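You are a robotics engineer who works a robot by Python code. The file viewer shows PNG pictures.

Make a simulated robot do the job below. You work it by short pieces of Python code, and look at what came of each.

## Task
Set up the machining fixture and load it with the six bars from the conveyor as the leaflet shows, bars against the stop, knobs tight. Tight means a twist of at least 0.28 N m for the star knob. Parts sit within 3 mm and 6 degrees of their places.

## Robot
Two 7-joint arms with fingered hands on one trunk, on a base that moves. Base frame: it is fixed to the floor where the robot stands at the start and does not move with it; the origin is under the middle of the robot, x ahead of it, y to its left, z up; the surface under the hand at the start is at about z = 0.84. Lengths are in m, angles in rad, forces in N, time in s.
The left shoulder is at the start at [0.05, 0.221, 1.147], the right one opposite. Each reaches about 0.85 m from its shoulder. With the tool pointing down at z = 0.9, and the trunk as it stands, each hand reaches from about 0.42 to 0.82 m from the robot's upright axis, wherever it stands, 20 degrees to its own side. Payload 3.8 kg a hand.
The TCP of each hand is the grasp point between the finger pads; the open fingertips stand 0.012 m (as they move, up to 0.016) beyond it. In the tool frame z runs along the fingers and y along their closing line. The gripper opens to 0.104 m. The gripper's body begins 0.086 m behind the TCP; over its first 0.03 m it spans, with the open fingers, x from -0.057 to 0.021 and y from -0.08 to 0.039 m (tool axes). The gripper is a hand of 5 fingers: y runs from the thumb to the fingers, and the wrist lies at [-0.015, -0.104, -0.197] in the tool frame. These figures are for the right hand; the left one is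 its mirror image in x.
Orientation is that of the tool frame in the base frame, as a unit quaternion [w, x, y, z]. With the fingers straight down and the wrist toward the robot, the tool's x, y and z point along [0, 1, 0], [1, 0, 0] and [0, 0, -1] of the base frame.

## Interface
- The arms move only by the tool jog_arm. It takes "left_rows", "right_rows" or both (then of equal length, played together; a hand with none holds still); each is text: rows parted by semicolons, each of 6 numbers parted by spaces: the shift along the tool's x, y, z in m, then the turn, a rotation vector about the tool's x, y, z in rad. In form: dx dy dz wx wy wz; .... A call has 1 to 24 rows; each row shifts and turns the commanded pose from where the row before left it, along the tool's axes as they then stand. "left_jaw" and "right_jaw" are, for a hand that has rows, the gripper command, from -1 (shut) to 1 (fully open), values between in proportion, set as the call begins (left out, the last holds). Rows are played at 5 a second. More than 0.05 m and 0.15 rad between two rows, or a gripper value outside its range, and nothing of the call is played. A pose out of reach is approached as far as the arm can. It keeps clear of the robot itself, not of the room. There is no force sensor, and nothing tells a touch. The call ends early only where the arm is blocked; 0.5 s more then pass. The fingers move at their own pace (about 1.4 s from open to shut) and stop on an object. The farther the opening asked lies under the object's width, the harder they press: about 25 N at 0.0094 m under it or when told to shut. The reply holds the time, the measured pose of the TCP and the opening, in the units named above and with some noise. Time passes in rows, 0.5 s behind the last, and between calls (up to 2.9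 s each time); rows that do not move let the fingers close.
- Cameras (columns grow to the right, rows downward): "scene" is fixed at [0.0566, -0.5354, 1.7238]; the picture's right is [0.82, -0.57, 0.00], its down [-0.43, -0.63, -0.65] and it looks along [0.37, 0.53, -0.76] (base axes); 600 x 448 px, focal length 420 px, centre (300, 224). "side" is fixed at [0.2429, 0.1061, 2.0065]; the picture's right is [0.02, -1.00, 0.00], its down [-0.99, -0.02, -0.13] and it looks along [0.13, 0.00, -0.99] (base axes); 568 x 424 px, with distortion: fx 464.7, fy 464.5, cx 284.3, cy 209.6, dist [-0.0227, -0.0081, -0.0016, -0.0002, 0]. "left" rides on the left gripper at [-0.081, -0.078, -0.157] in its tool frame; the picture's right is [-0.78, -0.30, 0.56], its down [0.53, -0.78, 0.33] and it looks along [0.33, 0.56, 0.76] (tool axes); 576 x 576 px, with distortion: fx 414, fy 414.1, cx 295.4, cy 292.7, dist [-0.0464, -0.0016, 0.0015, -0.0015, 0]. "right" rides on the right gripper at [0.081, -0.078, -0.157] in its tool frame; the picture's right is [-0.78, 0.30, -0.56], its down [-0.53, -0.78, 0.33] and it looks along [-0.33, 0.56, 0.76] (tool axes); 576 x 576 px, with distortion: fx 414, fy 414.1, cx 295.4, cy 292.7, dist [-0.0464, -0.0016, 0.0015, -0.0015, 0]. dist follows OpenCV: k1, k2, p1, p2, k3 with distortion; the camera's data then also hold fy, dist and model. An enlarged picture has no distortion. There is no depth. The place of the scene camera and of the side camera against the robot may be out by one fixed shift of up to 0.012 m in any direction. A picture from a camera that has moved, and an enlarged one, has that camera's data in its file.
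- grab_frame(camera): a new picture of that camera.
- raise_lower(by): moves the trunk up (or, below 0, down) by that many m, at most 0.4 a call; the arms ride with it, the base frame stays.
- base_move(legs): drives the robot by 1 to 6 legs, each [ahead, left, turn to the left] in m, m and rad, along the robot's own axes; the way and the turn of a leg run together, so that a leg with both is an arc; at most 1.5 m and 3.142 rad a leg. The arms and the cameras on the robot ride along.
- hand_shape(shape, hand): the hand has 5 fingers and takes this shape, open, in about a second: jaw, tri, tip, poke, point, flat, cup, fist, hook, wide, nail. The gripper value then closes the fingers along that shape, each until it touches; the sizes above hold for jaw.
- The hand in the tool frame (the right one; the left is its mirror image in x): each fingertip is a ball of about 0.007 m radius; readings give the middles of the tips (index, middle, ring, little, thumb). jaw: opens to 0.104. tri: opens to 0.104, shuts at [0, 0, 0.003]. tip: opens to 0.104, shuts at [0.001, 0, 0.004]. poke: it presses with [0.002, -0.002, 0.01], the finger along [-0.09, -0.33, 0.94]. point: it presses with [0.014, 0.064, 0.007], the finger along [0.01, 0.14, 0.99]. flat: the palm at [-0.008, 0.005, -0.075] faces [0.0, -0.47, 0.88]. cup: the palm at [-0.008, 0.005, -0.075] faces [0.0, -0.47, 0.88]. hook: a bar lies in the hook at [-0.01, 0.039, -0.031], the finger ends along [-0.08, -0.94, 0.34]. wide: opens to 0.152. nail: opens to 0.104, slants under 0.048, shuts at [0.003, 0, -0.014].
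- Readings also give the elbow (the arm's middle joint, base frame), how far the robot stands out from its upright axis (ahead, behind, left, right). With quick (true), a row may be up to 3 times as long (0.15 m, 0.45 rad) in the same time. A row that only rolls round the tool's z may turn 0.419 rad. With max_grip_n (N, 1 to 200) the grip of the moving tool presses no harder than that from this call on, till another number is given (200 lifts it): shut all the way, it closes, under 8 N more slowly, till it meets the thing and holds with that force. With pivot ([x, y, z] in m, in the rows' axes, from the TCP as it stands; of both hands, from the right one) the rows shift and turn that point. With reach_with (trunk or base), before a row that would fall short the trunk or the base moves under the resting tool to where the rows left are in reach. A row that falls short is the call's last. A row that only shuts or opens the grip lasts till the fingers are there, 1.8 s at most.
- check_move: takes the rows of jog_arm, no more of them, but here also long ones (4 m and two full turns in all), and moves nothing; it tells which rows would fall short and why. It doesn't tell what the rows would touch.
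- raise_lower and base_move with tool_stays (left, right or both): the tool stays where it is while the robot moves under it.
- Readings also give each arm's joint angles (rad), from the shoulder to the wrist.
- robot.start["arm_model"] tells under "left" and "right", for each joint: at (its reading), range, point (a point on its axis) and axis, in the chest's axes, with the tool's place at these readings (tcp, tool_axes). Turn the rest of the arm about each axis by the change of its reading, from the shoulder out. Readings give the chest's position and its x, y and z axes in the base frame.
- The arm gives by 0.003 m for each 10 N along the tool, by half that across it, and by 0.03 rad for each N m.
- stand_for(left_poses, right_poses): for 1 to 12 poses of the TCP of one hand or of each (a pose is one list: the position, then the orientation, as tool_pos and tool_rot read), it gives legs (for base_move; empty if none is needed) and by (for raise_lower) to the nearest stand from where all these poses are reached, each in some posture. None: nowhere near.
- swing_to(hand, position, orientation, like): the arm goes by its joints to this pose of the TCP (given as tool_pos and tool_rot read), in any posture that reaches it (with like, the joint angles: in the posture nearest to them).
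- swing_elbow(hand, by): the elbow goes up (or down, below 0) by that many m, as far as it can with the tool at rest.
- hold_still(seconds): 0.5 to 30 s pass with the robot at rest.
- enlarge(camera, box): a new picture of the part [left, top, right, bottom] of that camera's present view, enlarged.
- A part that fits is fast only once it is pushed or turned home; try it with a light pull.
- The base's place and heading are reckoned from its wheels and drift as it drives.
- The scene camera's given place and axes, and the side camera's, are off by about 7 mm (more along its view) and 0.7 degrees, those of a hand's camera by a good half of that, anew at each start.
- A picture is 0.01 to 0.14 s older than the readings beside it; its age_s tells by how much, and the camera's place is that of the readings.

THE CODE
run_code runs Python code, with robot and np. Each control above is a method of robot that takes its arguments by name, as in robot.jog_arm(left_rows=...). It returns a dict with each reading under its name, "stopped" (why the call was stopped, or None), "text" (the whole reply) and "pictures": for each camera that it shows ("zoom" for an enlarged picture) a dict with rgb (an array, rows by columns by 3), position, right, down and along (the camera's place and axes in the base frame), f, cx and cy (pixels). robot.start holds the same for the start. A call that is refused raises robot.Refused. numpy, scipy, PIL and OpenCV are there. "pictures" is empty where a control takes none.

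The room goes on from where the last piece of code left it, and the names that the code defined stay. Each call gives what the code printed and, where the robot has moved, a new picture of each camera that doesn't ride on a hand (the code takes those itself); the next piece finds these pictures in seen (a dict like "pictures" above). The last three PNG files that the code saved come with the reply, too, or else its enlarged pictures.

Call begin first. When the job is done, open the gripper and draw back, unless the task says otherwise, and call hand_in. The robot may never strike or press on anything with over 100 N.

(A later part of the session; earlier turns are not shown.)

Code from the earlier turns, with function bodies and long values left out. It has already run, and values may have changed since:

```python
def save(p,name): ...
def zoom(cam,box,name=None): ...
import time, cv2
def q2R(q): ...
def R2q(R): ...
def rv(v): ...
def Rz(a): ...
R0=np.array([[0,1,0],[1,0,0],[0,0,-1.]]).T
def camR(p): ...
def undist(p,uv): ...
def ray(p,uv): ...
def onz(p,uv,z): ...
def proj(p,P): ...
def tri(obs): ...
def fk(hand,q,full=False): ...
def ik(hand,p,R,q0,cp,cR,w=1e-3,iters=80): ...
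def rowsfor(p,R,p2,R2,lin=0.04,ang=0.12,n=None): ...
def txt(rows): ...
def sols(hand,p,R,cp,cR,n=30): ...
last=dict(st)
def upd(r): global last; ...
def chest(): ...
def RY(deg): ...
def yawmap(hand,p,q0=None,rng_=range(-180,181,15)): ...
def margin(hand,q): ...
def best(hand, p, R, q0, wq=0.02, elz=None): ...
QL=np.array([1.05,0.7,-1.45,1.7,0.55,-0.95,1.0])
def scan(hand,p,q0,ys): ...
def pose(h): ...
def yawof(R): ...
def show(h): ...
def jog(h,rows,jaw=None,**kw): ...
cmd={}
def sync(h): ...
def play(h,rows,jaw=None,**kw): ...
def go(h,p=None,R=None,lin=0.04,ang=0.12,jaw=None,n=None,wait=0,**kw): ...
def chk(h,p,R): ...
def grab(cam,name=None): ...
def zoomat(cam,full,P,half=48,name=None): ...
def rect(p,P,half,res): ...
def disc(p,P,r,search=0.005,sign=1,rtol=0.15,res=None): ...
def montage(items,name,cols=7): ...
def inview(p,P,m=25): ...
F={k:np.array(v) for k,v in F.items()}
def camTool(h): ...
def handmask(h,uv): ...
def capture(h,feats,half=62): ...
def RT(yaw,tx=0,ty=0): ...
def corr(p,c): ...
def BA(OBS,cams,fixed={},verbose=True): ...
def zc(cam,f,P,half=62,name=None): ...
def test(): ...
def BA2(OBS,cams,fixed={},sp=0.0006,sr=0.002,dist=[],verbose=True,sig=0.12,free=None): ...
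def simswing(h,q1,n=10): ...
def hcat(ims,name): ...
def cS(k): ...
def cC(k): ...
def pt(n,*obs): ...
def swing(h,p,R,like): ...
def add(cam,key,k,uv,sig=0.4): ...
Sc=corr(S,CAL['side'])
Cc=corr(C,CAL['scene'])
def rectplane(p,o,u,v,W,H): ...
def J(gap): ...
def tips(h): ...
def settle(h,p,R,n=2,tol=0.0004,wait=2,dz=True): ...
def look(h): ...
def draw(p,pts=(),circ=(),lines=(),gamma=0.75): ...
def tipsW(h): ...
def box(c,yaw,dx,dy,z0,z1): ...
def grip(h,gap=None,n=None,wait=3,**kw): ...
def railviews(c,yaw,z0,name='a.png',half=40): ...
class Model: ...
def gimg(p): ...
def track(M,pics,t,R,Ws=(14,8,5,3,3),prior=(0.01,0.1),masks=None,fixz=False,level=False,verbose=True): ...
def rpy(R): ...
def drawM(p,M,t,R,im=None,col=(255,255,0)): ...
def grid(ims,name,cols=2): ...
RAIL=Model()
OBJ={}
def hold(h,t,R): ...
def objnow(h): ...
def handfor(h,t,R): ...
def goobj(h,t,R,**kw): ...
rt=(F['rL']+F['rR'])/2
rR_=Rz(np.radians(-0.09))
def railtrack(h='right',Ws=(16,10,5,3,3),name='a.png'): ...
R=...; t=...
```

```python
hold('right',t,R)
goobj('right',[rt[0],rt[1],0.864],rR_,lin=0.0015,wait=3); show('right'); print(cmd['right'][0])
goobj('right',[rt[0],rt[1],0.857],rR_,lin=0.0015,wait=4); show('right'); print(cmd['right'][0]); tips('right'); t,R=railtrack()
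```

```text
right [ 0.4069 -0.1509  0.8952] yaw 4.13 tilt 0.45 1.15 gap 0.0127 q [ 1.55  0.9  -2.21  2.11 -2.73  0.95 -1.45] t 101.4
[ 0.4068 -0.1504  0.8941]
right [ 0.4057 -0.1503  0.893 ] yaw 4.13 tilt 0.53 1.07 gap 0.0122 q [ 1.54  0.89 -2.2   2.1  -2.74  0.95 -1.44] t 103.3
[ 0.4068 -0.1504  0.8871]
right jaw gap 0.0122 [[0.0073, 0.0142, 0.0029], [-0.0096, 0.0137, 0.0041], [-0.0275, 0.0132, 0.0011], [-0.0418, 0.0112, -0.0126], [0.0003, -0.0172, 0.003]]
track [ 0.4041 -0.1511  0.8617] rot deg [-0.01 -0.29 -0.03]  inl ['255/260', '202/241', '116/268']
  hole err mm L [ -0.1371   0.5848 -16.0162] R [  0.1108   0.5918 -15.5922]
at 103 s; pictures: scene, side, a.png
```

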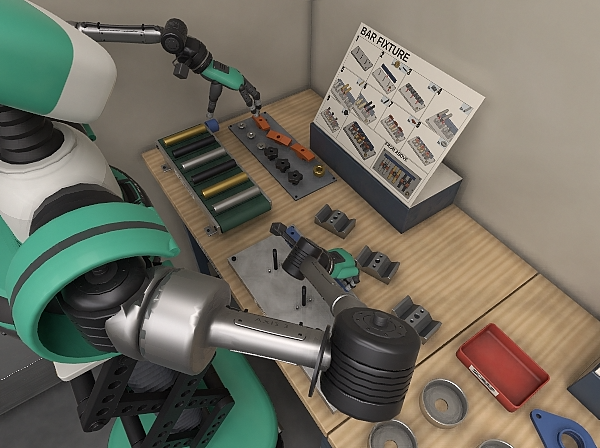

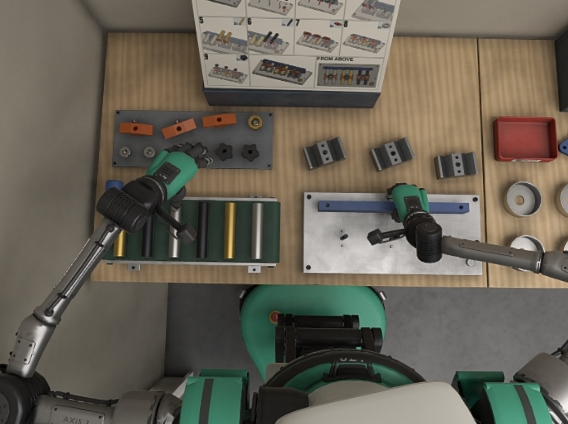

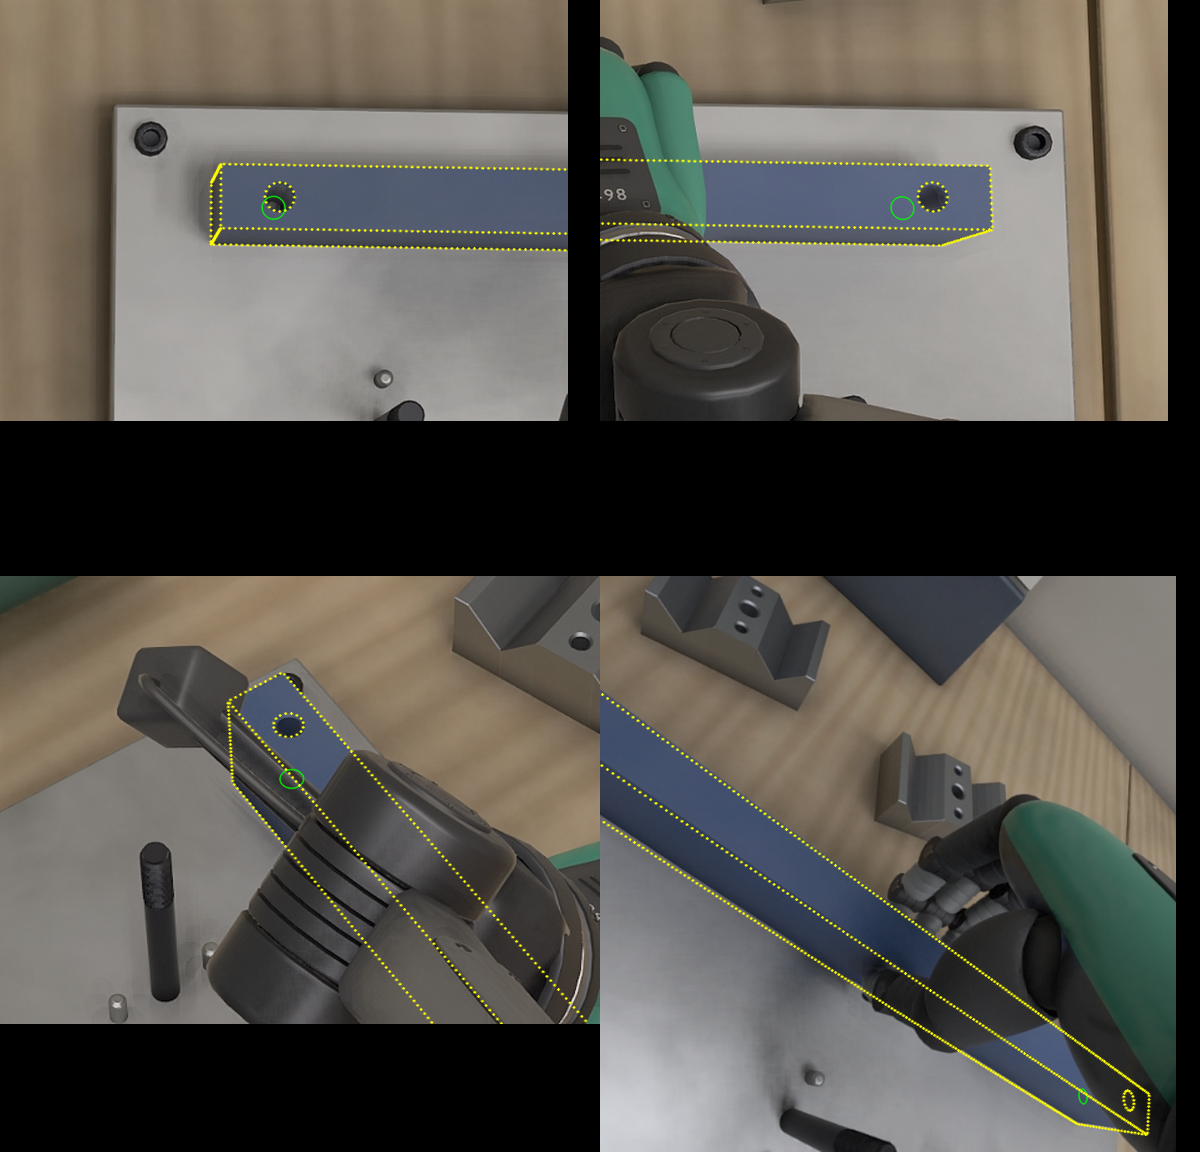

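```python
go('right',cmd['right'][0]+[0,0,0.005],lin=0.003,wait=1)
grip('right',0.045,wait=1)
go('right',cmd['right'][0]+[0,0,0.05],lin=0.015)
go('right',(0.42,-0.30,1.08),RY(-20)); go('right',(0.40,-0.55,1.12),RY(-60),wait=2); show('right')
PLATE=Model(); PLATE.prism([(-0.215,-0.02),(0.215,-0.02),(0.215,0),(-0.215,0)],-0.1,0.1); PLATE.done()
pics=[zc(cam,full,P,48) for cam,full in [('side',Sc),('scene',Cc)] for P in [(0.39,0.01,0.87),(0.39,-0.32,0.87),(0.27,0.02,0.86),(0.27,-0.32,0.86)]]
t,R=track(RAIL,[pics[i] for i in (0,1,4,5)],t,R); railT=(t,R)
t2,R2=track(PLATE,pics,(0.343,-0.152,0.8615),np.eye(3),Ws=(20,10,5,3,3))
grid([drawM(p,PLATE,t2,R2,drawM(p,RAIL,t,R),(255,0,0)) for p in pics],'a.png',4)
```

```text
right jaw gap 0.0434 [[0.0062, 0.0298, 0.0031], [-0.0109, 0.0293, 0.0039], [-0.0262, 0.0292, 0.0001], [-0.0413, 0.0318, -0.012], [0.0003, -0.0305, 0.0029]]
right [ 0.3995 -0.5504  1.1207] yaw -59.73 tilt -0.14 0.08 gap 0.0434 q [ 1.96  1.7  -1.86  1.93 -2.21  1.47 -1.86] t 111.6
track [ 0.4042 -0.151   0.8614] rot deg [ 0.03 -0.31 -0.05]  inl ['272/278', '247/250', '295/297', '212/217']
track [ 0.3432 -0.1524  0.8605] rot deg [0.41 1.31 0.08]  inl ['85/156', '17/150', '60/135', '87/139', '137/173', '61/170', '200/229', '156/287']
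at 112 s; pictures: scene, side
```

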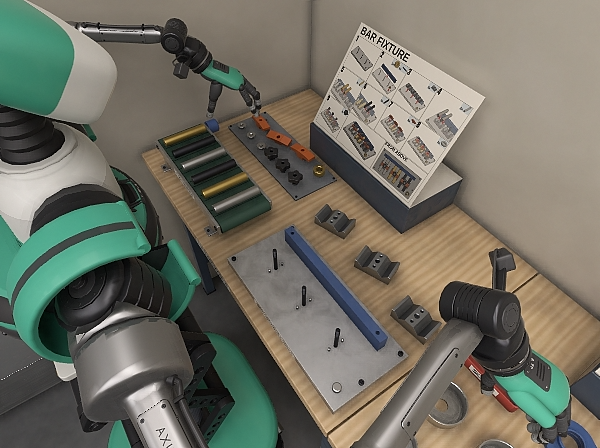

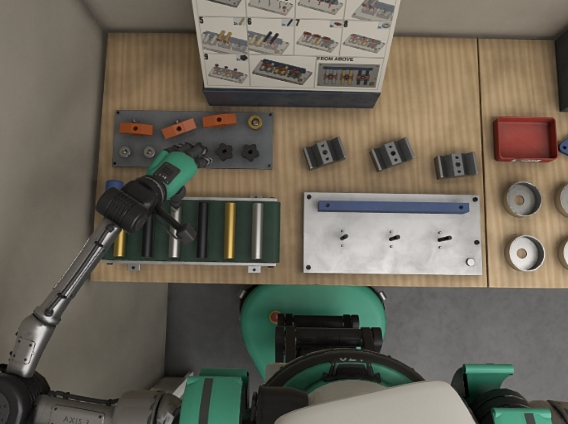

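```python
grid([drawM(p,PLATE,t2,R2,drawM(p,RAIL,t,R),(255,0,0)) for p in pics[4:]],'b.png',2)
go('left',(0.52,0.22,1.02),RY(-20),wait=5); f=look('left')
pb=[zc('side',Sc,F['bush'],24),zc('scene',Cc,F['bush'],24),zc('left',f,F['bush'],48),f]
grid(pb,'a.png')
```

```text
at 114 s; pictures: scene, side, b.png, a.png
```

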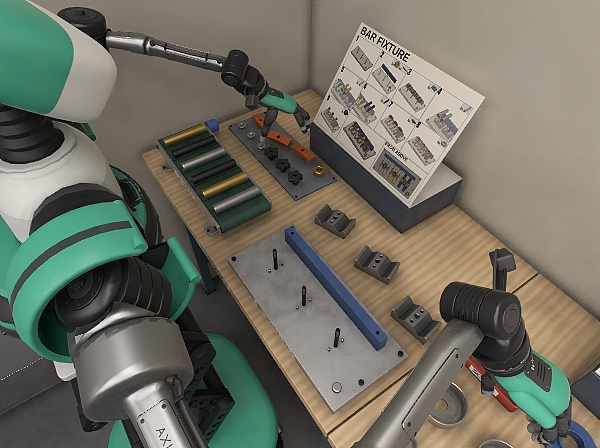

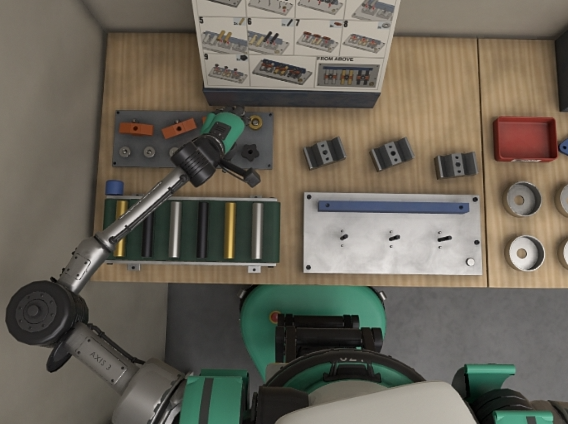

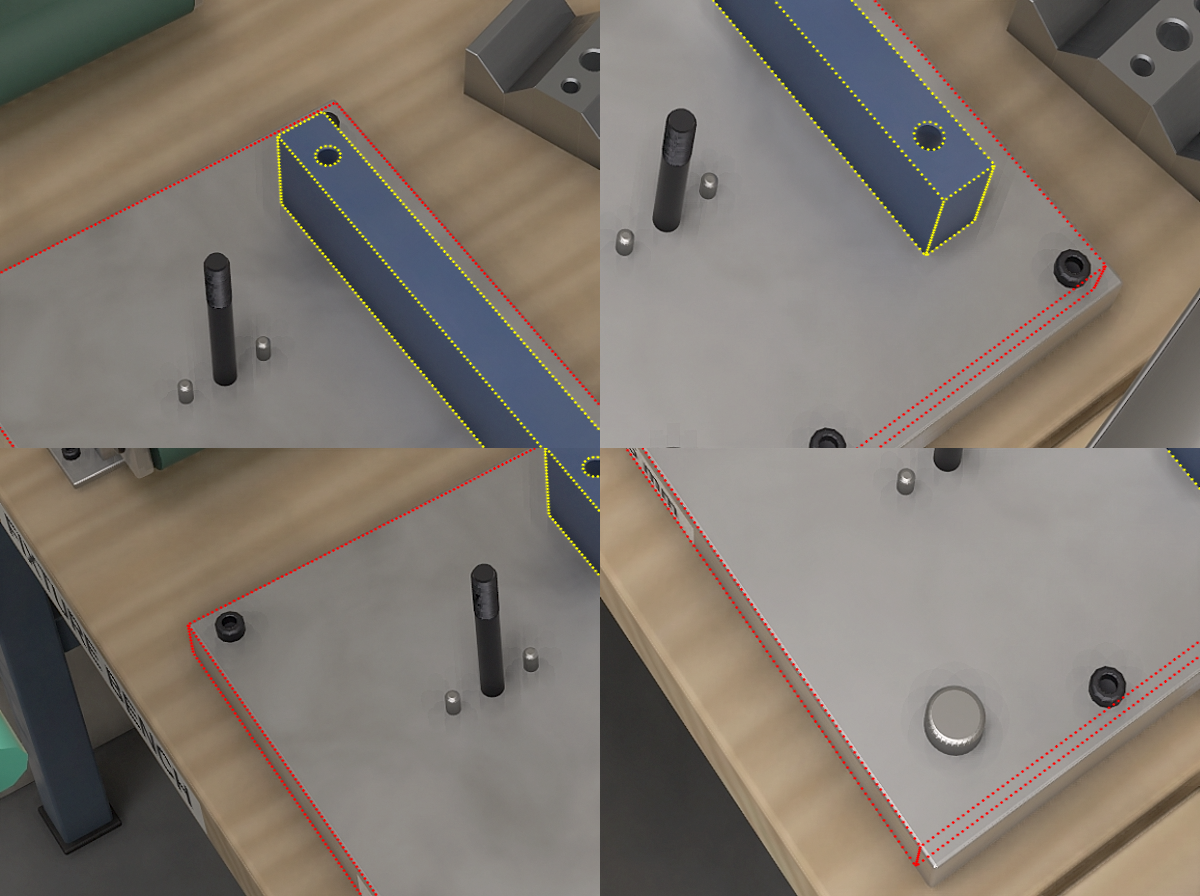

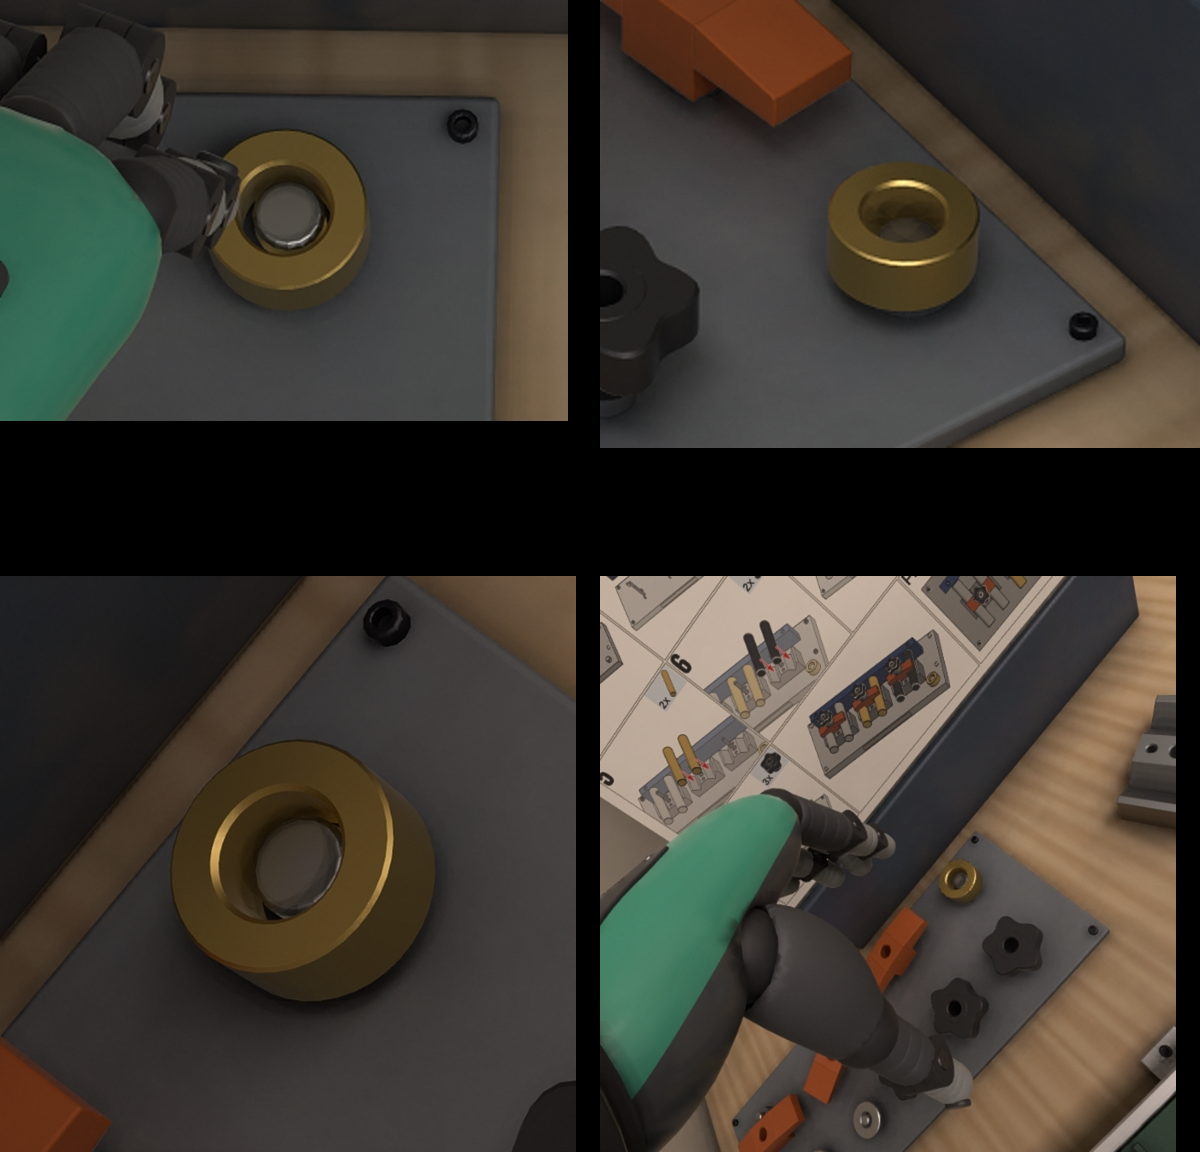

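```python
X=pt('bush top',(pb[0],(287,210)),(pb[1],(303,214)),(pb[2],(281,280)))
def ringM(ro,h,ri,ch=0.001):
    M=Model(); M.circle((0,0,h),ro-ch,n=48); M.circle((0,0,h),ri,n=32)
    a=np.arange(48)*2*np.pi/48
    for t_ in a:
        e=np.array([np.cos(t_),np.sin(t_),0]); M.P.append(ro*e+[0,0,ch]); M.T.append([-e[1],e[0],0]); M.N1.append(e); M.N2.append(e)
    return M.done()
BUSH=ringM(0.0175,0.018,0.0108)
t,R=track(BUSH,pb[:3],X-[0,0,0.018],np.eye(3),level=True,Ws=(10,6,4,3))
grid([drawM(p,BUSH,t,R) for p in pb[:3]]+[draw(pics[7],circ=[(F['pin'],0.008),(F['pin']-[0,0,0.0107],0.01)])],'a.png')
for z in (0.875,0.92):
    print(z); scan('left',(0.275,-0.344,z),QL,[-130,-110,-90,-70,-50,-30,0])
```

```text
bush top [0.6182 0.1886 0.8704] [0.57 0.29 0.64]
track [0.6181 0.1886 0.8543] rot deg [ 0.   -0.   -0.04]  inl ['54/100', '42/103', '35/101']
0.875
   0 [ 0.61 -0.4  -1.57  1.2  -0.06 -1.48  1.59] err 0.064 marg 0.00 [0.16 0.08 1.09]
   0 [ 0.61 -0.4  -1.57  1.2  -0.06 -1.48  1.59] err 0.064 marg 0.00 [0.16 0.08 1.09]
   -30 [ 0.67 -0.4  -1.57  1.16  0.07 -1.21  1.15] err 0.025 marg 0.00 [0.17 0.08 1.1 ]
   -50 [ 0.74 -0.4  -1.57  1.11  0.28 -1.02  0.79] err 0.007 marg 0.00 [0.19 0.08 1.11]
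   -70 [ 0.82 -0.4  -1.57  1.04  0.6  -0.86  0.34] err 0.000 marg 0.00 [0.2  0.08 1.12]
   -90 [ 0.89 -0.4  -1.57  0.95  1.02 -0.79 -0.23] err 0.005 marg 0.00 [0.21 0.08 1.14]
   -110 [ 0.94 -0.4  -1.57  0.89  1.37 -0.85 -0.76] err 0.021 marg 0.00 [0.22 0.08 1.15]
   -130 [ 0.97 -0.4  -1.57  0.86  1.57 -0.98 -1.18] err 0.045 marg 0.00 [0.23 0.08 1.15]
0.92
   0 [ 0.71 -0.4  -1.57  1.29  0.04 -1.57  1.6 ] err 0.064 marg 0.00 [0.18 0.08 1.1 ]
   0 [ 0.71 -0.4  -1.57  1.29  0.04 -1.57  1.6 ] err 0.064 marg 0.00 [0.18 0.08 1.1 ]
   -30 [ 0.77 -0.4  -1.57  1.26  0.17 -1.31  1.16] err 0.024 marg 0.00 [0.19 0.08 1.11]
   -50 [ 0.85 -0.4  -1.57  1.21  0.37 -1.12  0.83] err 0.004 marg 0.00 [0.21 0.08 1.13]
   -70 [ 0.93 -0.38 -1.57  1.16  0.67 -0.95  0.4 ] err 0.000 marg 0.03 [0.22 0.09 1.14]
   -90 [ 0.99 -0.39 -1.57  1.05  1.06 -0.86 -0.14] err 0.000 marg 0.01 [0.23 0.08 1.16]
   -110 [ 1.04 -0.4  -1.57  0.96  1.42 -0.9  -0.68] err 0.014 marg 0.00 [0.24 0.08 1.17]
   -130 [ 1.07 -0.4  -1.57  0.91  1.63 -1.02 -1.1 ] err 0.038 marg 0.00 [0.24 0.08 1.17]
at 114 s; pictures: a.png
```

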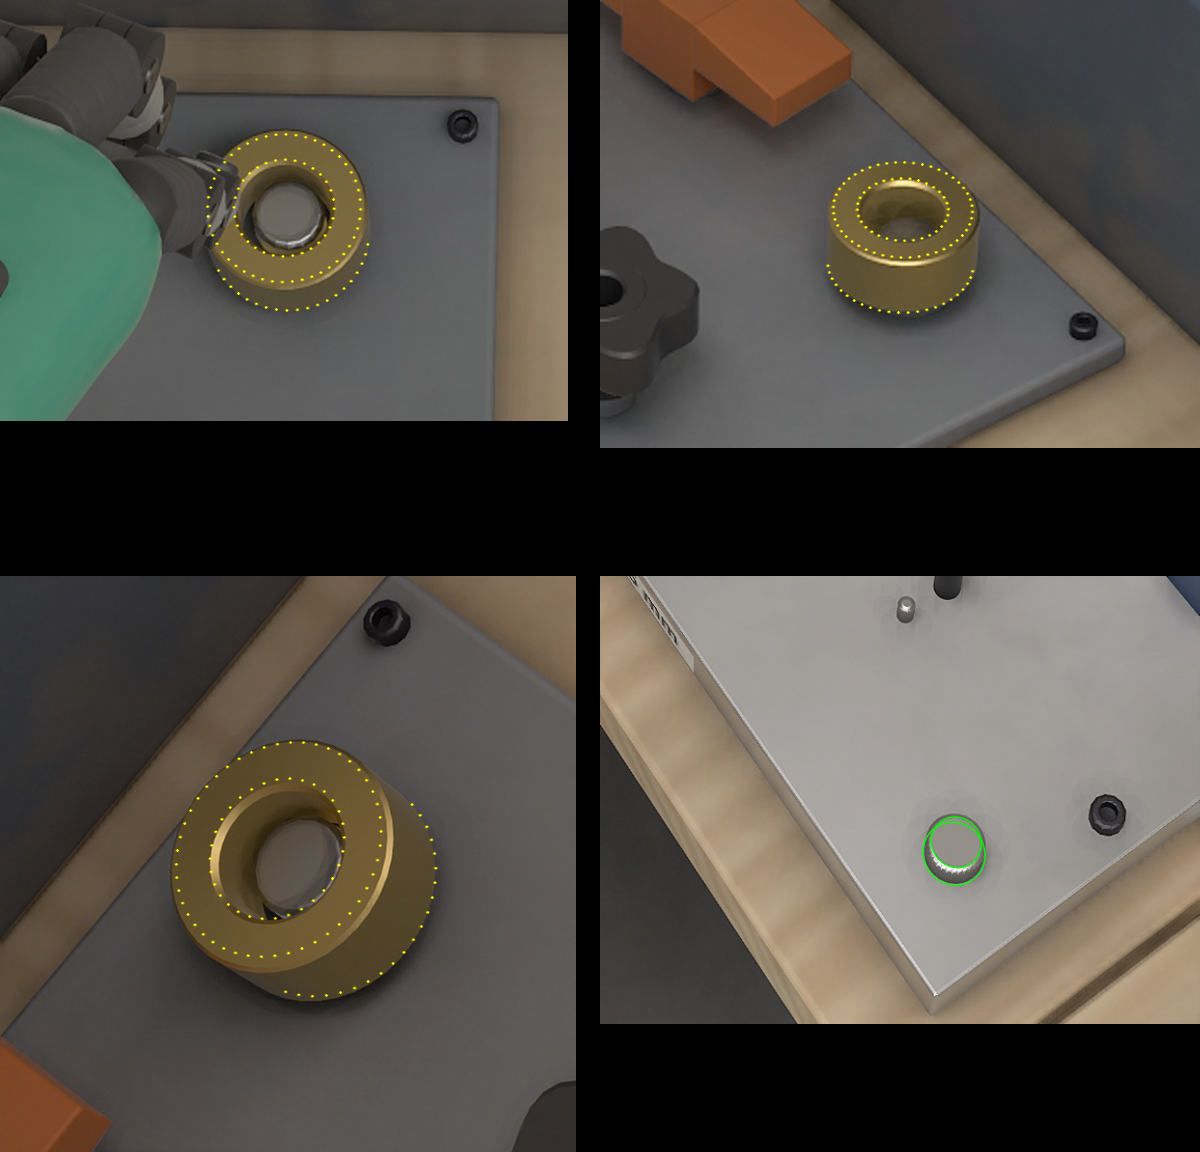

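```python
pR=(0.46,-0.14,1.20); pL=(0.42,0.13,1.08); RL=RT(-120,-30,0)
print(chk('right',pR,R0)); print(chk('left',pL,RL))
go('left',(0.45,0.18,1.08),RY(-60)); go('left',pL,RL,jaw=-0.5); go('right',pR,R0,jaw=J(0.06),wait=5); show('left'); show('right')
f=look('left'); hcat([draw(f,tipsW('right'))],'a.png')
```

```text
every row is in reach
every row is in reach
left [0.4205 0.1306 1.0798] yaw -120.00 tilt -30.14 -0.08 gap 0.0263 q [ 1.24  0.99 -1.36  1.56  2.52 -1.34 -1.84] t 120.9
right [ 0.4598 -0.1396  1.2004] yaw -0.16 tilt -0.32 0.00 gap 0.0583 q [ 2.09  0.93 -1.81  2.11 -1.83  1.32 -1.92] t 120.9
at 121 s; pictures: scene, side, a.png
```

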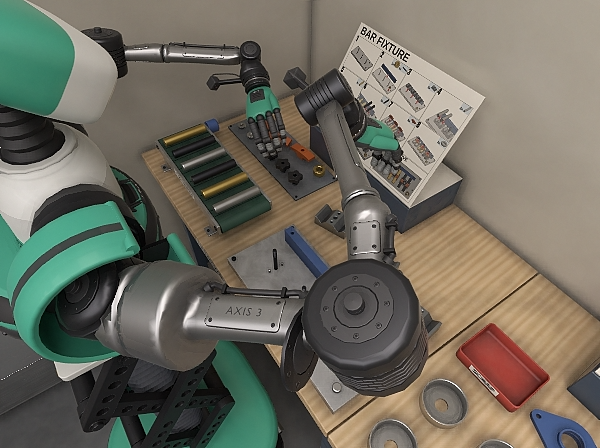

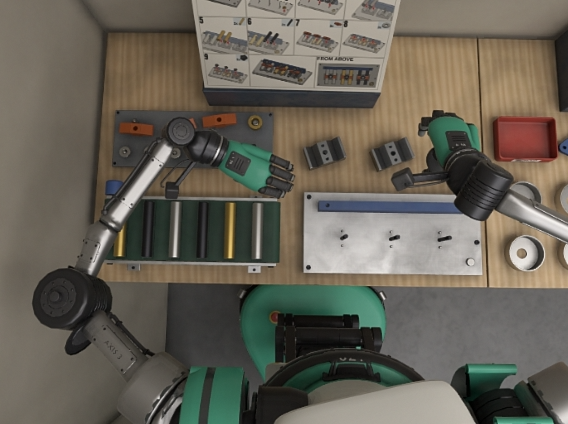

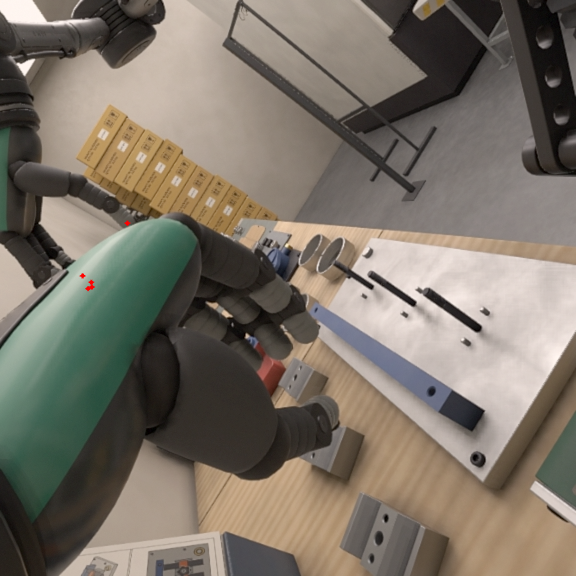

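```python
RL2=Rz(np.radians(28))@RT(-120,-34,0); pL2=(0.52,0.15,1.12); print(chk('left',pL2,RL2))
go('left',pL2,RL2,wait=4); f=look('left')
def shape(h,s):
    r=upd(robot.hand_shape(shape=s,hand=h)); return r
def profile(lab):
    p,R=pose('right'); z=zc('left',f,p+R@[0,0,-0.035],95); k=2500
    im=rectplane(z,p+R@[0,-0.08,-0.10],R@[0,0.16,0],R@[0,0,0.125],int(0.16*k),int(0.125*k)); im=(255*(im/255.)**0.6).astype(np.uint8)
    for y in np.arange(-0.08,0.08,0.01): cv2.line(im,(int((y+0.08)*k),0),(int((y+0.08)*k),400),(255,0,0) if abs(y)<1e-6 else (90,160,255),1)
    for zz in np.arange(-0.1,0.025,0.01): cv2.line(im,(0,int((zz+0.1)*k)),(400,int((zz+0.1)*k)),(255,0,0) if abs(zz)<1e-6 else (90,160,255),1)
    for tp in last['right_fingertips']: cv2.circle(im,(int((tp[1]+0.08)*k),int((tp[2]+0.1)*k)),3,(255,255,0),-1)
    cv2.putText(im,lab,(4,16),0,0.55,(255,255,0),2); return im
ims=[]
for s,gs in [('jaw',(0.066,0.036,0.022)),('tri',(0.06,0.036,0.022)),('tip',(0.05,0.036,0.022))]:
    if s!='jaw': shape('right',s)
    for g in gs:
        grip('right',g,wait=1); ims.append(profile('%s %.3f'%(s,g)))
grid(ims,'a.png',3); hcat([look('left')],'b.png')
```

```text
every row is in reach
right jaw gap 0.0669 [[0.0061, 0.0395, 0.004], [-0.0116, 0.0401, 0.0037], [-0.0263, 0.0401, 0.0004], [-0.0421, 0.0418, -0.0131], [0.001, -0.0411, 0.0025]]
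right jaw gap 0.0364 [[0.006, 0.0247, 0.0042], [-0.0111, 0.0245, 0.0044], [-0.0277, 0.0252, 0.0004], [-0.0422, 0.0281, -0.0121], [0.0007, -0.0261, 0.0033]]
right jaw gap 0.022 [[0.006, 0.0187, 0.0043], [-0.011, 0.0178, 0.0044], [-0.0275, 0.0193, 0.0002], [-0.0432, 0.0204, -0.0115], [0.0, -0.019, 0.0032]]
right tri gap 0.0593 [[0.0088, 0.0379, 0.004], [-0.0093, 0.0373, 0.0039], [-0.0246, -0.0069, -0.0552], [-0.0363, -0.0079, -0.062], [-0.0009, -0.0376, 0.0029]]
right tri gap 0.0361 [[0.0083, 0.0249, 0.0041], [-0.0087, 0.0239, 0.0044], [-0.0243, -0.0072, -0.0551], [-0.0367, -0.0082, -0.0614], [-0.0002, -0.0265, 0.0027]]
right tri gap 0.0195 [[0.0082, 0.018, 0.0043], [-0.0085, 0.0178, 0.0041], [-0.024, -0.0071, -0.0561], [-0.0366, -0.0082, -0.0624], [0.0001, -0.0194, 0.0032]]
right tip gap 0.049 [[-0.0002, 0.0317, 0.0038], [-0.009, -0.0042, -0.0466], [-0.024, -0.0071, -0.0561], [-0.0366, -0.0082, -0.0624], [-0.0004, -0.0329, 0.0028]]
right tip gap 0.0353 [[-0.0001, 0.0251, 0.0045], [-0.0086, -0.004, -0.0468], [-0.025, -0.007, -0.056], [-0.0351, -0.008, -0.0621], [-0.0002, -0.0263, 0.0035]]
right tip gap 0.0226 [[-0.0002, 0.0179, 0.0044], [-0.0086, -0.004, -0.0468], [-0.0251, -0.0065, -0.0558], [-0.0351, -0.008, -0.0621], [0.0001, -0.019, 0.0036]]
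at 138 s; pictures: scene, side, a.png, b.png
```

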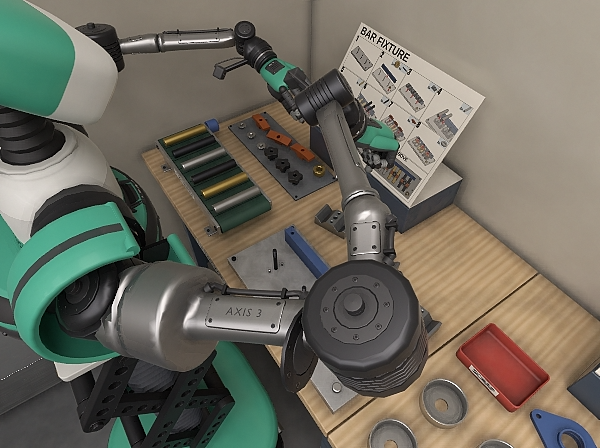

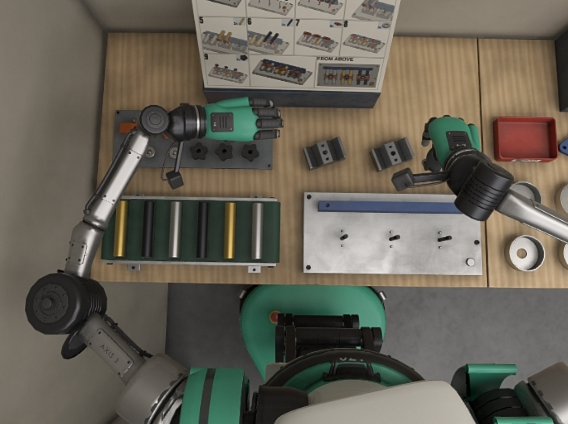

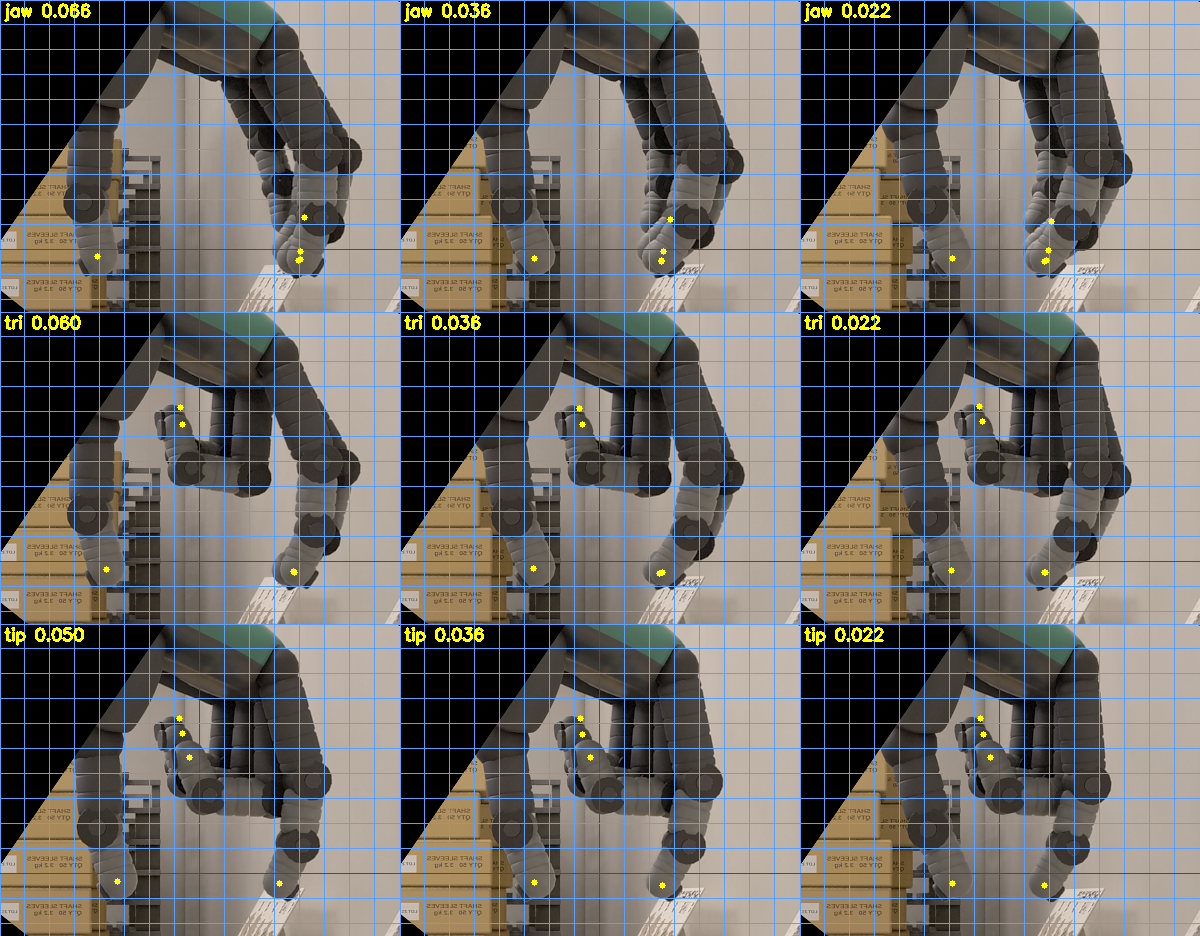

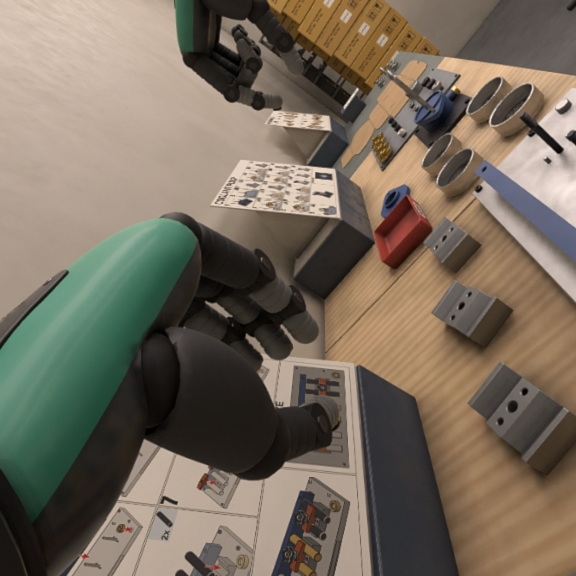

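```python
shape('right','tri'); go('right',(0.42,-0.56,1.12),RY(-60),jaw=J(0.066))
go('left',(0.50,0.18,1.08),RY(-40),wait=2); shape('left','tri'); show('left'); tips('left')
for p,y in [((0.275,-0.344,0.875),-70),((0.275,-0.349,0.872),-70),((0.275,-0.344,0.90),-70),((0.328,-0.272,0.92),0),((0.328,-0.272,0.98),0),((0.308,-0.298,0.895),-90),((0.328,-0.152,0.92),0)]:
    print(p,y,chk('left',p,RY(y)))
for p,y in [((0.328,-0.272,0.96),0),((0.328,-0.272,0.88),0),((0.328,-0.152,0.96),0)]:
    print('R',p,y,chk('right',p,RY(y)))
```

```text
left [0.4997 0.1798 1.0803] yaw -39.95 tilt 0.25 -0.26 gap 0.098 q [ 1.67  1.09 -1.74  1.88  1.5  -0.83  0.11] t 145.7
left tri gap 0.098 [[-0.0087, 0.0546, 0.0043], [0.0092, 0.0581, 0.0041], [0.0247, -0.0077, -0.052], [0.0365, -0.0089, -0.0565], [0.0002, -0.0597, 0.0021]]
(0.275, -0.344, 0.875) -70 left hand would fall short: row 12 (row 12: the arm would meet the robot's body; short by 0.017 m and 0.017 rad; the last pose is in reach with the trunk moved by -0.05 m; with reach_with the robot looks for a place from which the rows are in reach)
(0.275, -0.349, 0.872) -70 left hand would fall short: row 12 (row 12: the arm would meet the robot's body; short by 0.024 m and 0.017 rad; the last pose is in reach with the trunk moved by -0.1 m; with reach_with the robot looks for a place from which the rows are in reach)
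(0.275, -0.344, 0.9) -70 left hand would fall short: row 12 (row 12: the arm would meet the robot's body; short by 0.009 m and 0.0 rad; the last pose is in reach with the trunk moved by -0.05 m; with reach_with the robot looks for a place from which the rows are in reach)
(0.328, -0.272, 0.92) 0 left hand would fall short: row 12 (row 12: the arm would meet the robot's body; short by 0.02 m and 0.035 rad; no clear posture reaches the last pose from here; it does with the base -0.071 m ahead and -0.071 to the left; it does with the tool turned by [-0.192, -0.192, 0.0] rad about the base axes; with reach_with the robot looks for a place from which the rows are in reach)
(0.328, -0.272, 0.98) 0 left hand would fall short: row 12 (row 12: joint 2 at its end (1 is at the shoulder); short by 0.009 m and 0.017 rad; no clear posture reaches the last pose from here; it does with the base -0.071 m ahead and -0.071 to the left; it does with the tool turned by [-0.192, -0.192, 0.0] rad about the base axes; with reach_with the robot looks for a place from which the rows are in reach)
(0.308, -0.298, 0.895) -90 every row is in reach
(0.328, -0.152, 0.92) 0 every row is in reach
R (0.328, -0.272, 0.96) 0 every row is in reach
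R (0.328, -0.272, 0.88) 0 every row is in reach
R (0.328, -0.152, 0.96) 0 every row is in reach
at 146 s; pictures: scene, side
```

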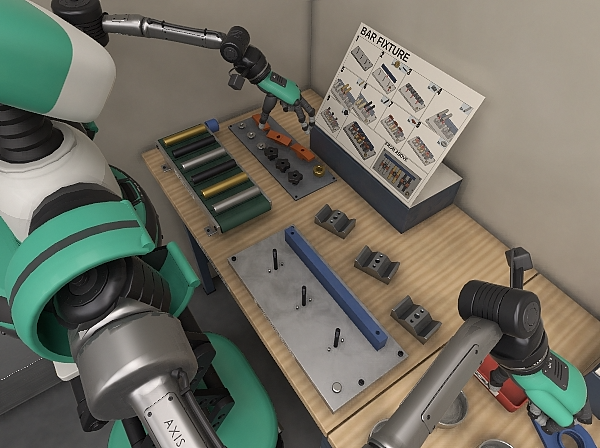

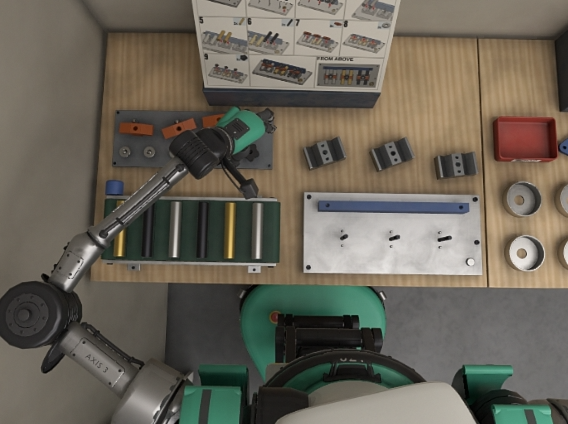

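```python
for uv,y in [((362,22),0.307),((486,97),-0.1135)]:
    d=ray(Cc,uv)[0]; print(Cc['position']+d*(y-Cc['position'][1])/d[1])
def handS(h,g,shp='tri'):
    I=lambda v:np.interp(g,[0.0,0.022,0.036,0.06,0.104],[v[0]-(v[1]-v[0])*1.3,v[0],v[1],v[2],v[2]+(v[2]-v[1])*1.7])
    ch=[[(0,-(g/2+0.008),0.003,0.008),(0,I([-0.028,-0.035,-0.044]),-0.018,0.009),(0,I([-0.035,-0.038,-0.042]),-0.05,0.011),(0,-0.028,-0.09,0.022)]]
    if shp=='tip':
        ch+=[[(0,g/2+0.007,0.004,0.0075),(0.003,I([0.029,0.035,0.046]),-0.012,0.0075),(0.007,I([0.037,0.041,0.047]),-0.037,0.008),(0.012,0.030,-0.085,0.01)],
             [(-0.009,-0.004,-0.047,0.007),(-0.009,0.003,-0.032,0.0075),(-0.009,0.03,-0.03,0.008),(-0.008,0.033,-0.087,0.01)]]
    else:
        ch+=[[(0.0085,g/2+0.007,0.004,0.0075),(0.009,I([0.031,0.036,0.047]),-0.011,0.0075),(0.01,I([0.040,0.043,0.048]),-0.037,0.008),(0.012,0.030,-0.085,0.01)],
             [(-0.0085,g/2+0.007,0.004,0.0075),(-0.0085,I([0.033,0.039,0.049]),-0.009,0.0075),(-0.0085,I([0.046,0.051,0.057]),-0.035,0.008),(-0.008,0.033,-0.087,0.01)]]
    if shp=='jaw':
        ch+=[[(-0.0275,g/2+0.007,0.0,0.0075),(-0.028,I([0.029,0.035,0.046]),-0.014,0.0075),(-0.029,I([0.036,0.04,0.046]),-0.038,0.008),(-0.03,0.025,-0.083,0.01)],
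             [(-0.043,g/2+0.009,-0.012,0.007),(-0.045,I([0.024,0.028,0.036]),-0.045,0.0075),(-0.047,0.017,-0.08,0.011)]]
    else:
        ch+=[[(-0.024,-0.007,-0.055,0.007),(-0.025,-0.003,-0.037,0.007),(-0.026,0.021,-0.034,0.0075),(-0.03,0.025,-0.083,0.01)],
             [(-0.036,-0.008,-0.062,0.007),(-0.039,-0.006,-0.045,0.007),(-0.042,0.012,-0.042,0.007),(-0.047,0.017,-0.08,0.011)]]
    ch+=[[(-0.034,0.005,-0.104,0.024),(-0.002,0.012,-0.106,0.024),(-0.015,-0.04,-0.13,0.037),(-0.015,-0.104,-0.197,0.055)],[(-0.015,-0.07,-0.16,0.012),(0.081,-0.078,-0.157,0.012),(0.087,-0.088,-0.17,0.03)]]
    Sx=np.concatenate([np.linspace(c[i],c[i+1],5) for c in ch for i in range(len(c)-1)])
    if h=='left': Sx[:,0]*=-1
    return Sx
def sdbox(c,half,R=np.eye(3)):
    c=np.array(c,float); half=np.array(half,float)
    def f(P):
        q=abs((P-c)@R)-half; return np.linalg.norm(np.maximum(q,0),axis=1)+np.minimum(q.max(1),0)
    return f
def sdcyl(c,r,z0,z1):
    def f(P):
        q=np.c_[np.linalg.norm(P[:,:2]-np.asarray(c)[:2],axis=1)-r,abs(P[:,2]-(z0+z1)/2)-(z1-z0)/2]; return np.linalg.norm(np.maximum(q,0),axis=1)+np.minimum(q.max(1),0)
    return f
def sdbar(c,L=0.13,r=0.0125):
    def f(P):
        q=np.c_[np.linalg.norm(P[:,1:]-np.asarray(c)[1:],axis=1)-r,abs(P[:,0]-c[0])-L/2]; return np.linalg.norm(np.maximum(q,0),axis=1)+np.minimum(q.max(1),0)
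    return f
ZP=0.8615
ENV={'table':sdbox((0.55,0,0.8),(0.335,1,0.0415)),'wall':sdbox((0.4,0.7,1),(1,0.102,1)),'lbox':sdbox((0.772,0.096,0.89),(0.1,0.212,0.05)),'plate':sdbox((0.343,-0.157,0.85),(0.1,0.22,ZP-0.85)),'rail':sdbox((0.4042,-0.151,ZP+0.0225),(0.011,0.18,0.0225)),'tray':sdbox((0.577,0.347,0.84),(0.072,0.202,0.008))}
for k in ['st1','st2','st3']: ENV[k]=sdcyl(F[k],0.005,0.86,0.939)
for k in ['k1','k2','k3']: ENV[k]=sdcyl(F[k],0.0235,0.85,0.883)
for k in ['w1','w2','w3']: ENV[k]=sdcyl(F[k],0.014,0.85,0.861)
for k,y in [('c1',-3),('c2',20),('c3',7)]: ENV[k]=sdbox(F[k]-[0,0,0.012],(0.013,0.043,0.012),Rz(np.radians(y)))
def clear(h,p,R,g,shp='tri',skip=(),n=4):
    Sx=handS(h,g,shp); P=np.asarray(p)+Sx[:,:3]@R.T
    d=sorted((round(float((f(P)-Sx[:,3]).min()*1e3),1),k) for k,f in ENV.items() if k not in skip); return d[:n]
```

```text
[0.833  0.307  1.2016]
[ 0.8292 -0.1135  1.201 ]
at 146 s; pictures: none, as the robot has not moved
```

```python
Rl=rv([0,np.radians(30.5),0]); ENV['leaflet']=sdbox((0.754,0.096,1.07),(0.003,0.212,0.153),Rl)
bushc=np.array([0.6181,0.1886,0.863])
def RTT(yaw,ty=0,tx=0): return RY(yaw)@rv(np.radians([tx,ty,0]))
for shp in ['tri','tip']:
  for y in [-120,-90,-75,-60,-45,-30,0,30,60,75]:
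    for ty in [0,-12,12]:
        R=RTT(y,ty); c=clear('left',bushc-R@[0,0,0.004],R,0.048,shp,skip=('tray','table'),n=3)
        if c[0][0]>3: print(shp,y,ty,c)
```

```text
tri -75 12 [(3.2, 'c3'), (12.2, 'lbox'), (14.0, 'leaflet')]
tri -60 12 [(11.4, 'lbox'), (12.1, 'c3'), (13.2, 'leaflet')]
tri -45 12 [(7.6, 'lbox'), (14.5, 'leaflet'), (18.2, 'k3')]
tri 30 -12 [(5.9, 'lbox'), (7.5, 'c3'), (17.5, 'k3')]
tip -75 12 [(3.2, 'c3'), (12.2, 'lbox'), (14.0, 'leaflet')]
tip -60 12 [(11.4, 'lbox'), (12.1, 'c3'), (13.2, 'leaflet')]
tip -45 12 [(12.7, 'lbox'), (14.5, 'leaflet'), (18.2, 'k3')]
tip -30 0 [(6.2, 'lbox'), (7.9, 'leaflet'), (14.5, 'k3')]
tip -30 12 [(11.5, 'k3'), (14.5, 'lbox'), (18.0, 'leaflet')]
tip 30 0 [(4.3, 'lbox'), (11.8, 'leaflet'), (16.3, 'c3')]
tip 30 -12 [(7.5, 'c3'), (8.6, 'lbox'), (17.5, 'k3')]
tip 60 0 [(7.6, 'c3'), (17.8, 'lbox'), (20.1, 'leaflet')]
tip 60 -12 [(5.2, 'c3'), (16.6, 'k3'), (25.4, 'lbox')]
tip 60 12 [(3.7, 'leaflet'), (4.7, 'lbox'), (10.0, 'c3')]
at 146 s; pictures: none, as the robot has not moved
```

```python
Rb=RTT(-55,12); pb_=bushc-Rb@[0,0,0.004]; print(pb_,chk('left',pb_,Rb))
go('left',pb_+[-0.03,0,0.10],Rb,jaw=J(0.05)); go('left',pb_+[0,0,0.035],Rb,lin=0.02,wait=4); settle('left',pb_+[0,0,0.035],Rb); show('left'); tips('left')
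f=look('left'); BUSH=ringM(0.0175,0.016,0.0108)
z=zc('left',f,bushc,70); t,R=track(BUSH,[z],bushc-[0,0,0.008],np.eye(3),level=True,fixz=True)
hcat([drawM(f,BUSH,t,R,draw(f,tipsW('left'))),drawM(z,BUSH,t,R)],'a.png')
```

```text
[0.6174 0.1881 0.8669] every row is in reach
left [0.6172 0.1896 0.9025] yaw -55.35 tilt 7.10 -10.05 gap 0.0511 q [ 1.31  0.65 -1.72  1.11  1.76 -0.53 -0.72] t 150.6
left tri gap 0.0511 [[-0.0079, 0.0324, 0.0044], [0.0095, 0.0321, 0.0033], [0.0252, -0.0068, -0.0557], [0.0375, -0.0075, -0.061], [0.0002, -0.0332, 0.0032]]
track [0.6185 0.1879 0.855 ] rot deg [-0.    0.    4.59]  inl ['35/101']
at 151 s; pictures: scene, side, a.png
```

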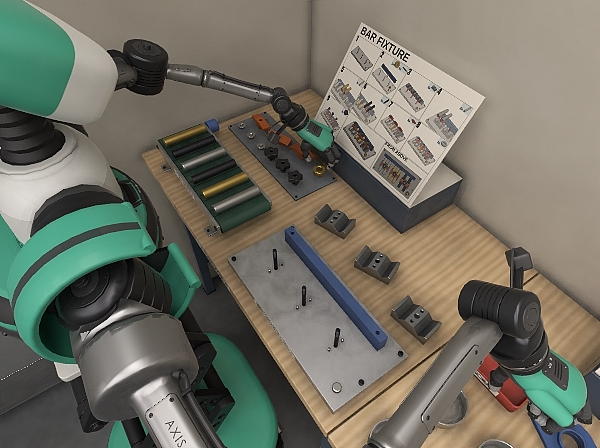

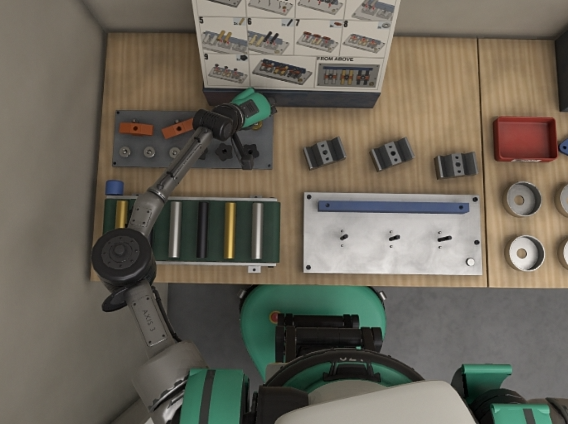

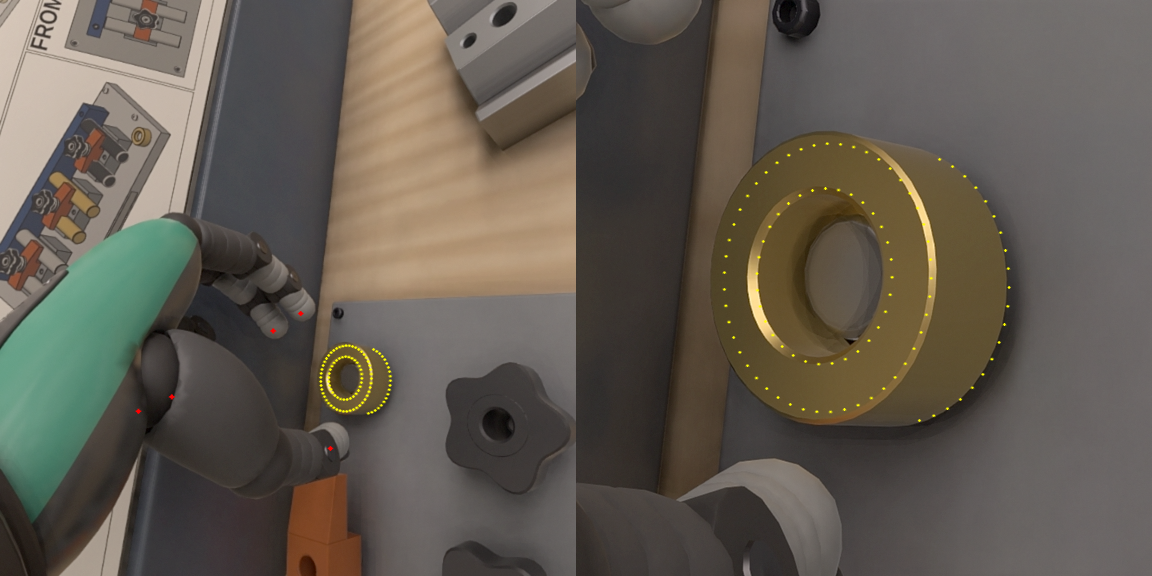

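```python
for ro,h_,ri in [(0.018,0.018,0.0111),(0.018,0.017,0.0111),(0.018,0.016,0.0111),(0.018,0.02,0.0111)]:
    print(ro,h_,end=' '); track(ringM(ro,h_,ri),pb[:3]+[z],bushc-[0,0,0.009],np.eye(3),level=True)
go('left',cmd['left'][0]-[0,0,0.035],lin=0.008,wait=3); settle('left',pb_,Rb,n=1); show('left')
grip('left',n=15); f1=look('left')
go('left',cmd['left'][0]+[0,0,0.028],lin=0.005,wait=2); tips('left'); f2=look('left')
hcat([f1,f2],'a.png')
```

```text
0.018 0.018 track [0.619  0.189  0.8529] rot deg [ 0.   -0.    0.07]  inl ['52/100', '65/103', '35/101', '28/101']
0.018 0.017 track [0.6186 0.189  0.8544] rot deg [ 0.   -0.   -0.03]  inl ['48/100', '53/103', '42/101', '25/101']
0.018 0.016 track [0.6185 0.1888 0.855 ] rot deg [ 0. -0. -0.]  inl ['45/100', '55/103', '34/101', '27/101']
0.018 0.02 track [0.6185 0.1883 0.852 ] rot deg [ 0.   -0.   -0.53]  inl ['42/100', '51/103', '25/102', '18/101']
left [0.6175 0.1884 0.8672] yaw -54.77 tilt 6.65 -9.57 gap 0.0511 q [ 1.22  0.6  -1.68  1.    1.79 -0.51 -0.81] t 153.0
left tri gap 0.0275 [[-0.0093, 0.0198, 0.0043], [0.0084, 0.0217, 0.0036], [0.025, -0.0058, -0.064], [0.0358, -0.0065, -0.069], [-0.0002, -0.0227, 0.0029]]
left tri gap 0.0276 [[-0.0093, 0.0198, 0.0043], [0.0084, 0.0217, 0.0036], [0.0256, -0.0049, -0.0651], [0.0372, -0.005, -0.0701], [-0.0011, -0.0219, 0.0028]]
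at 157 s; pictures: scene, side, a.png
```

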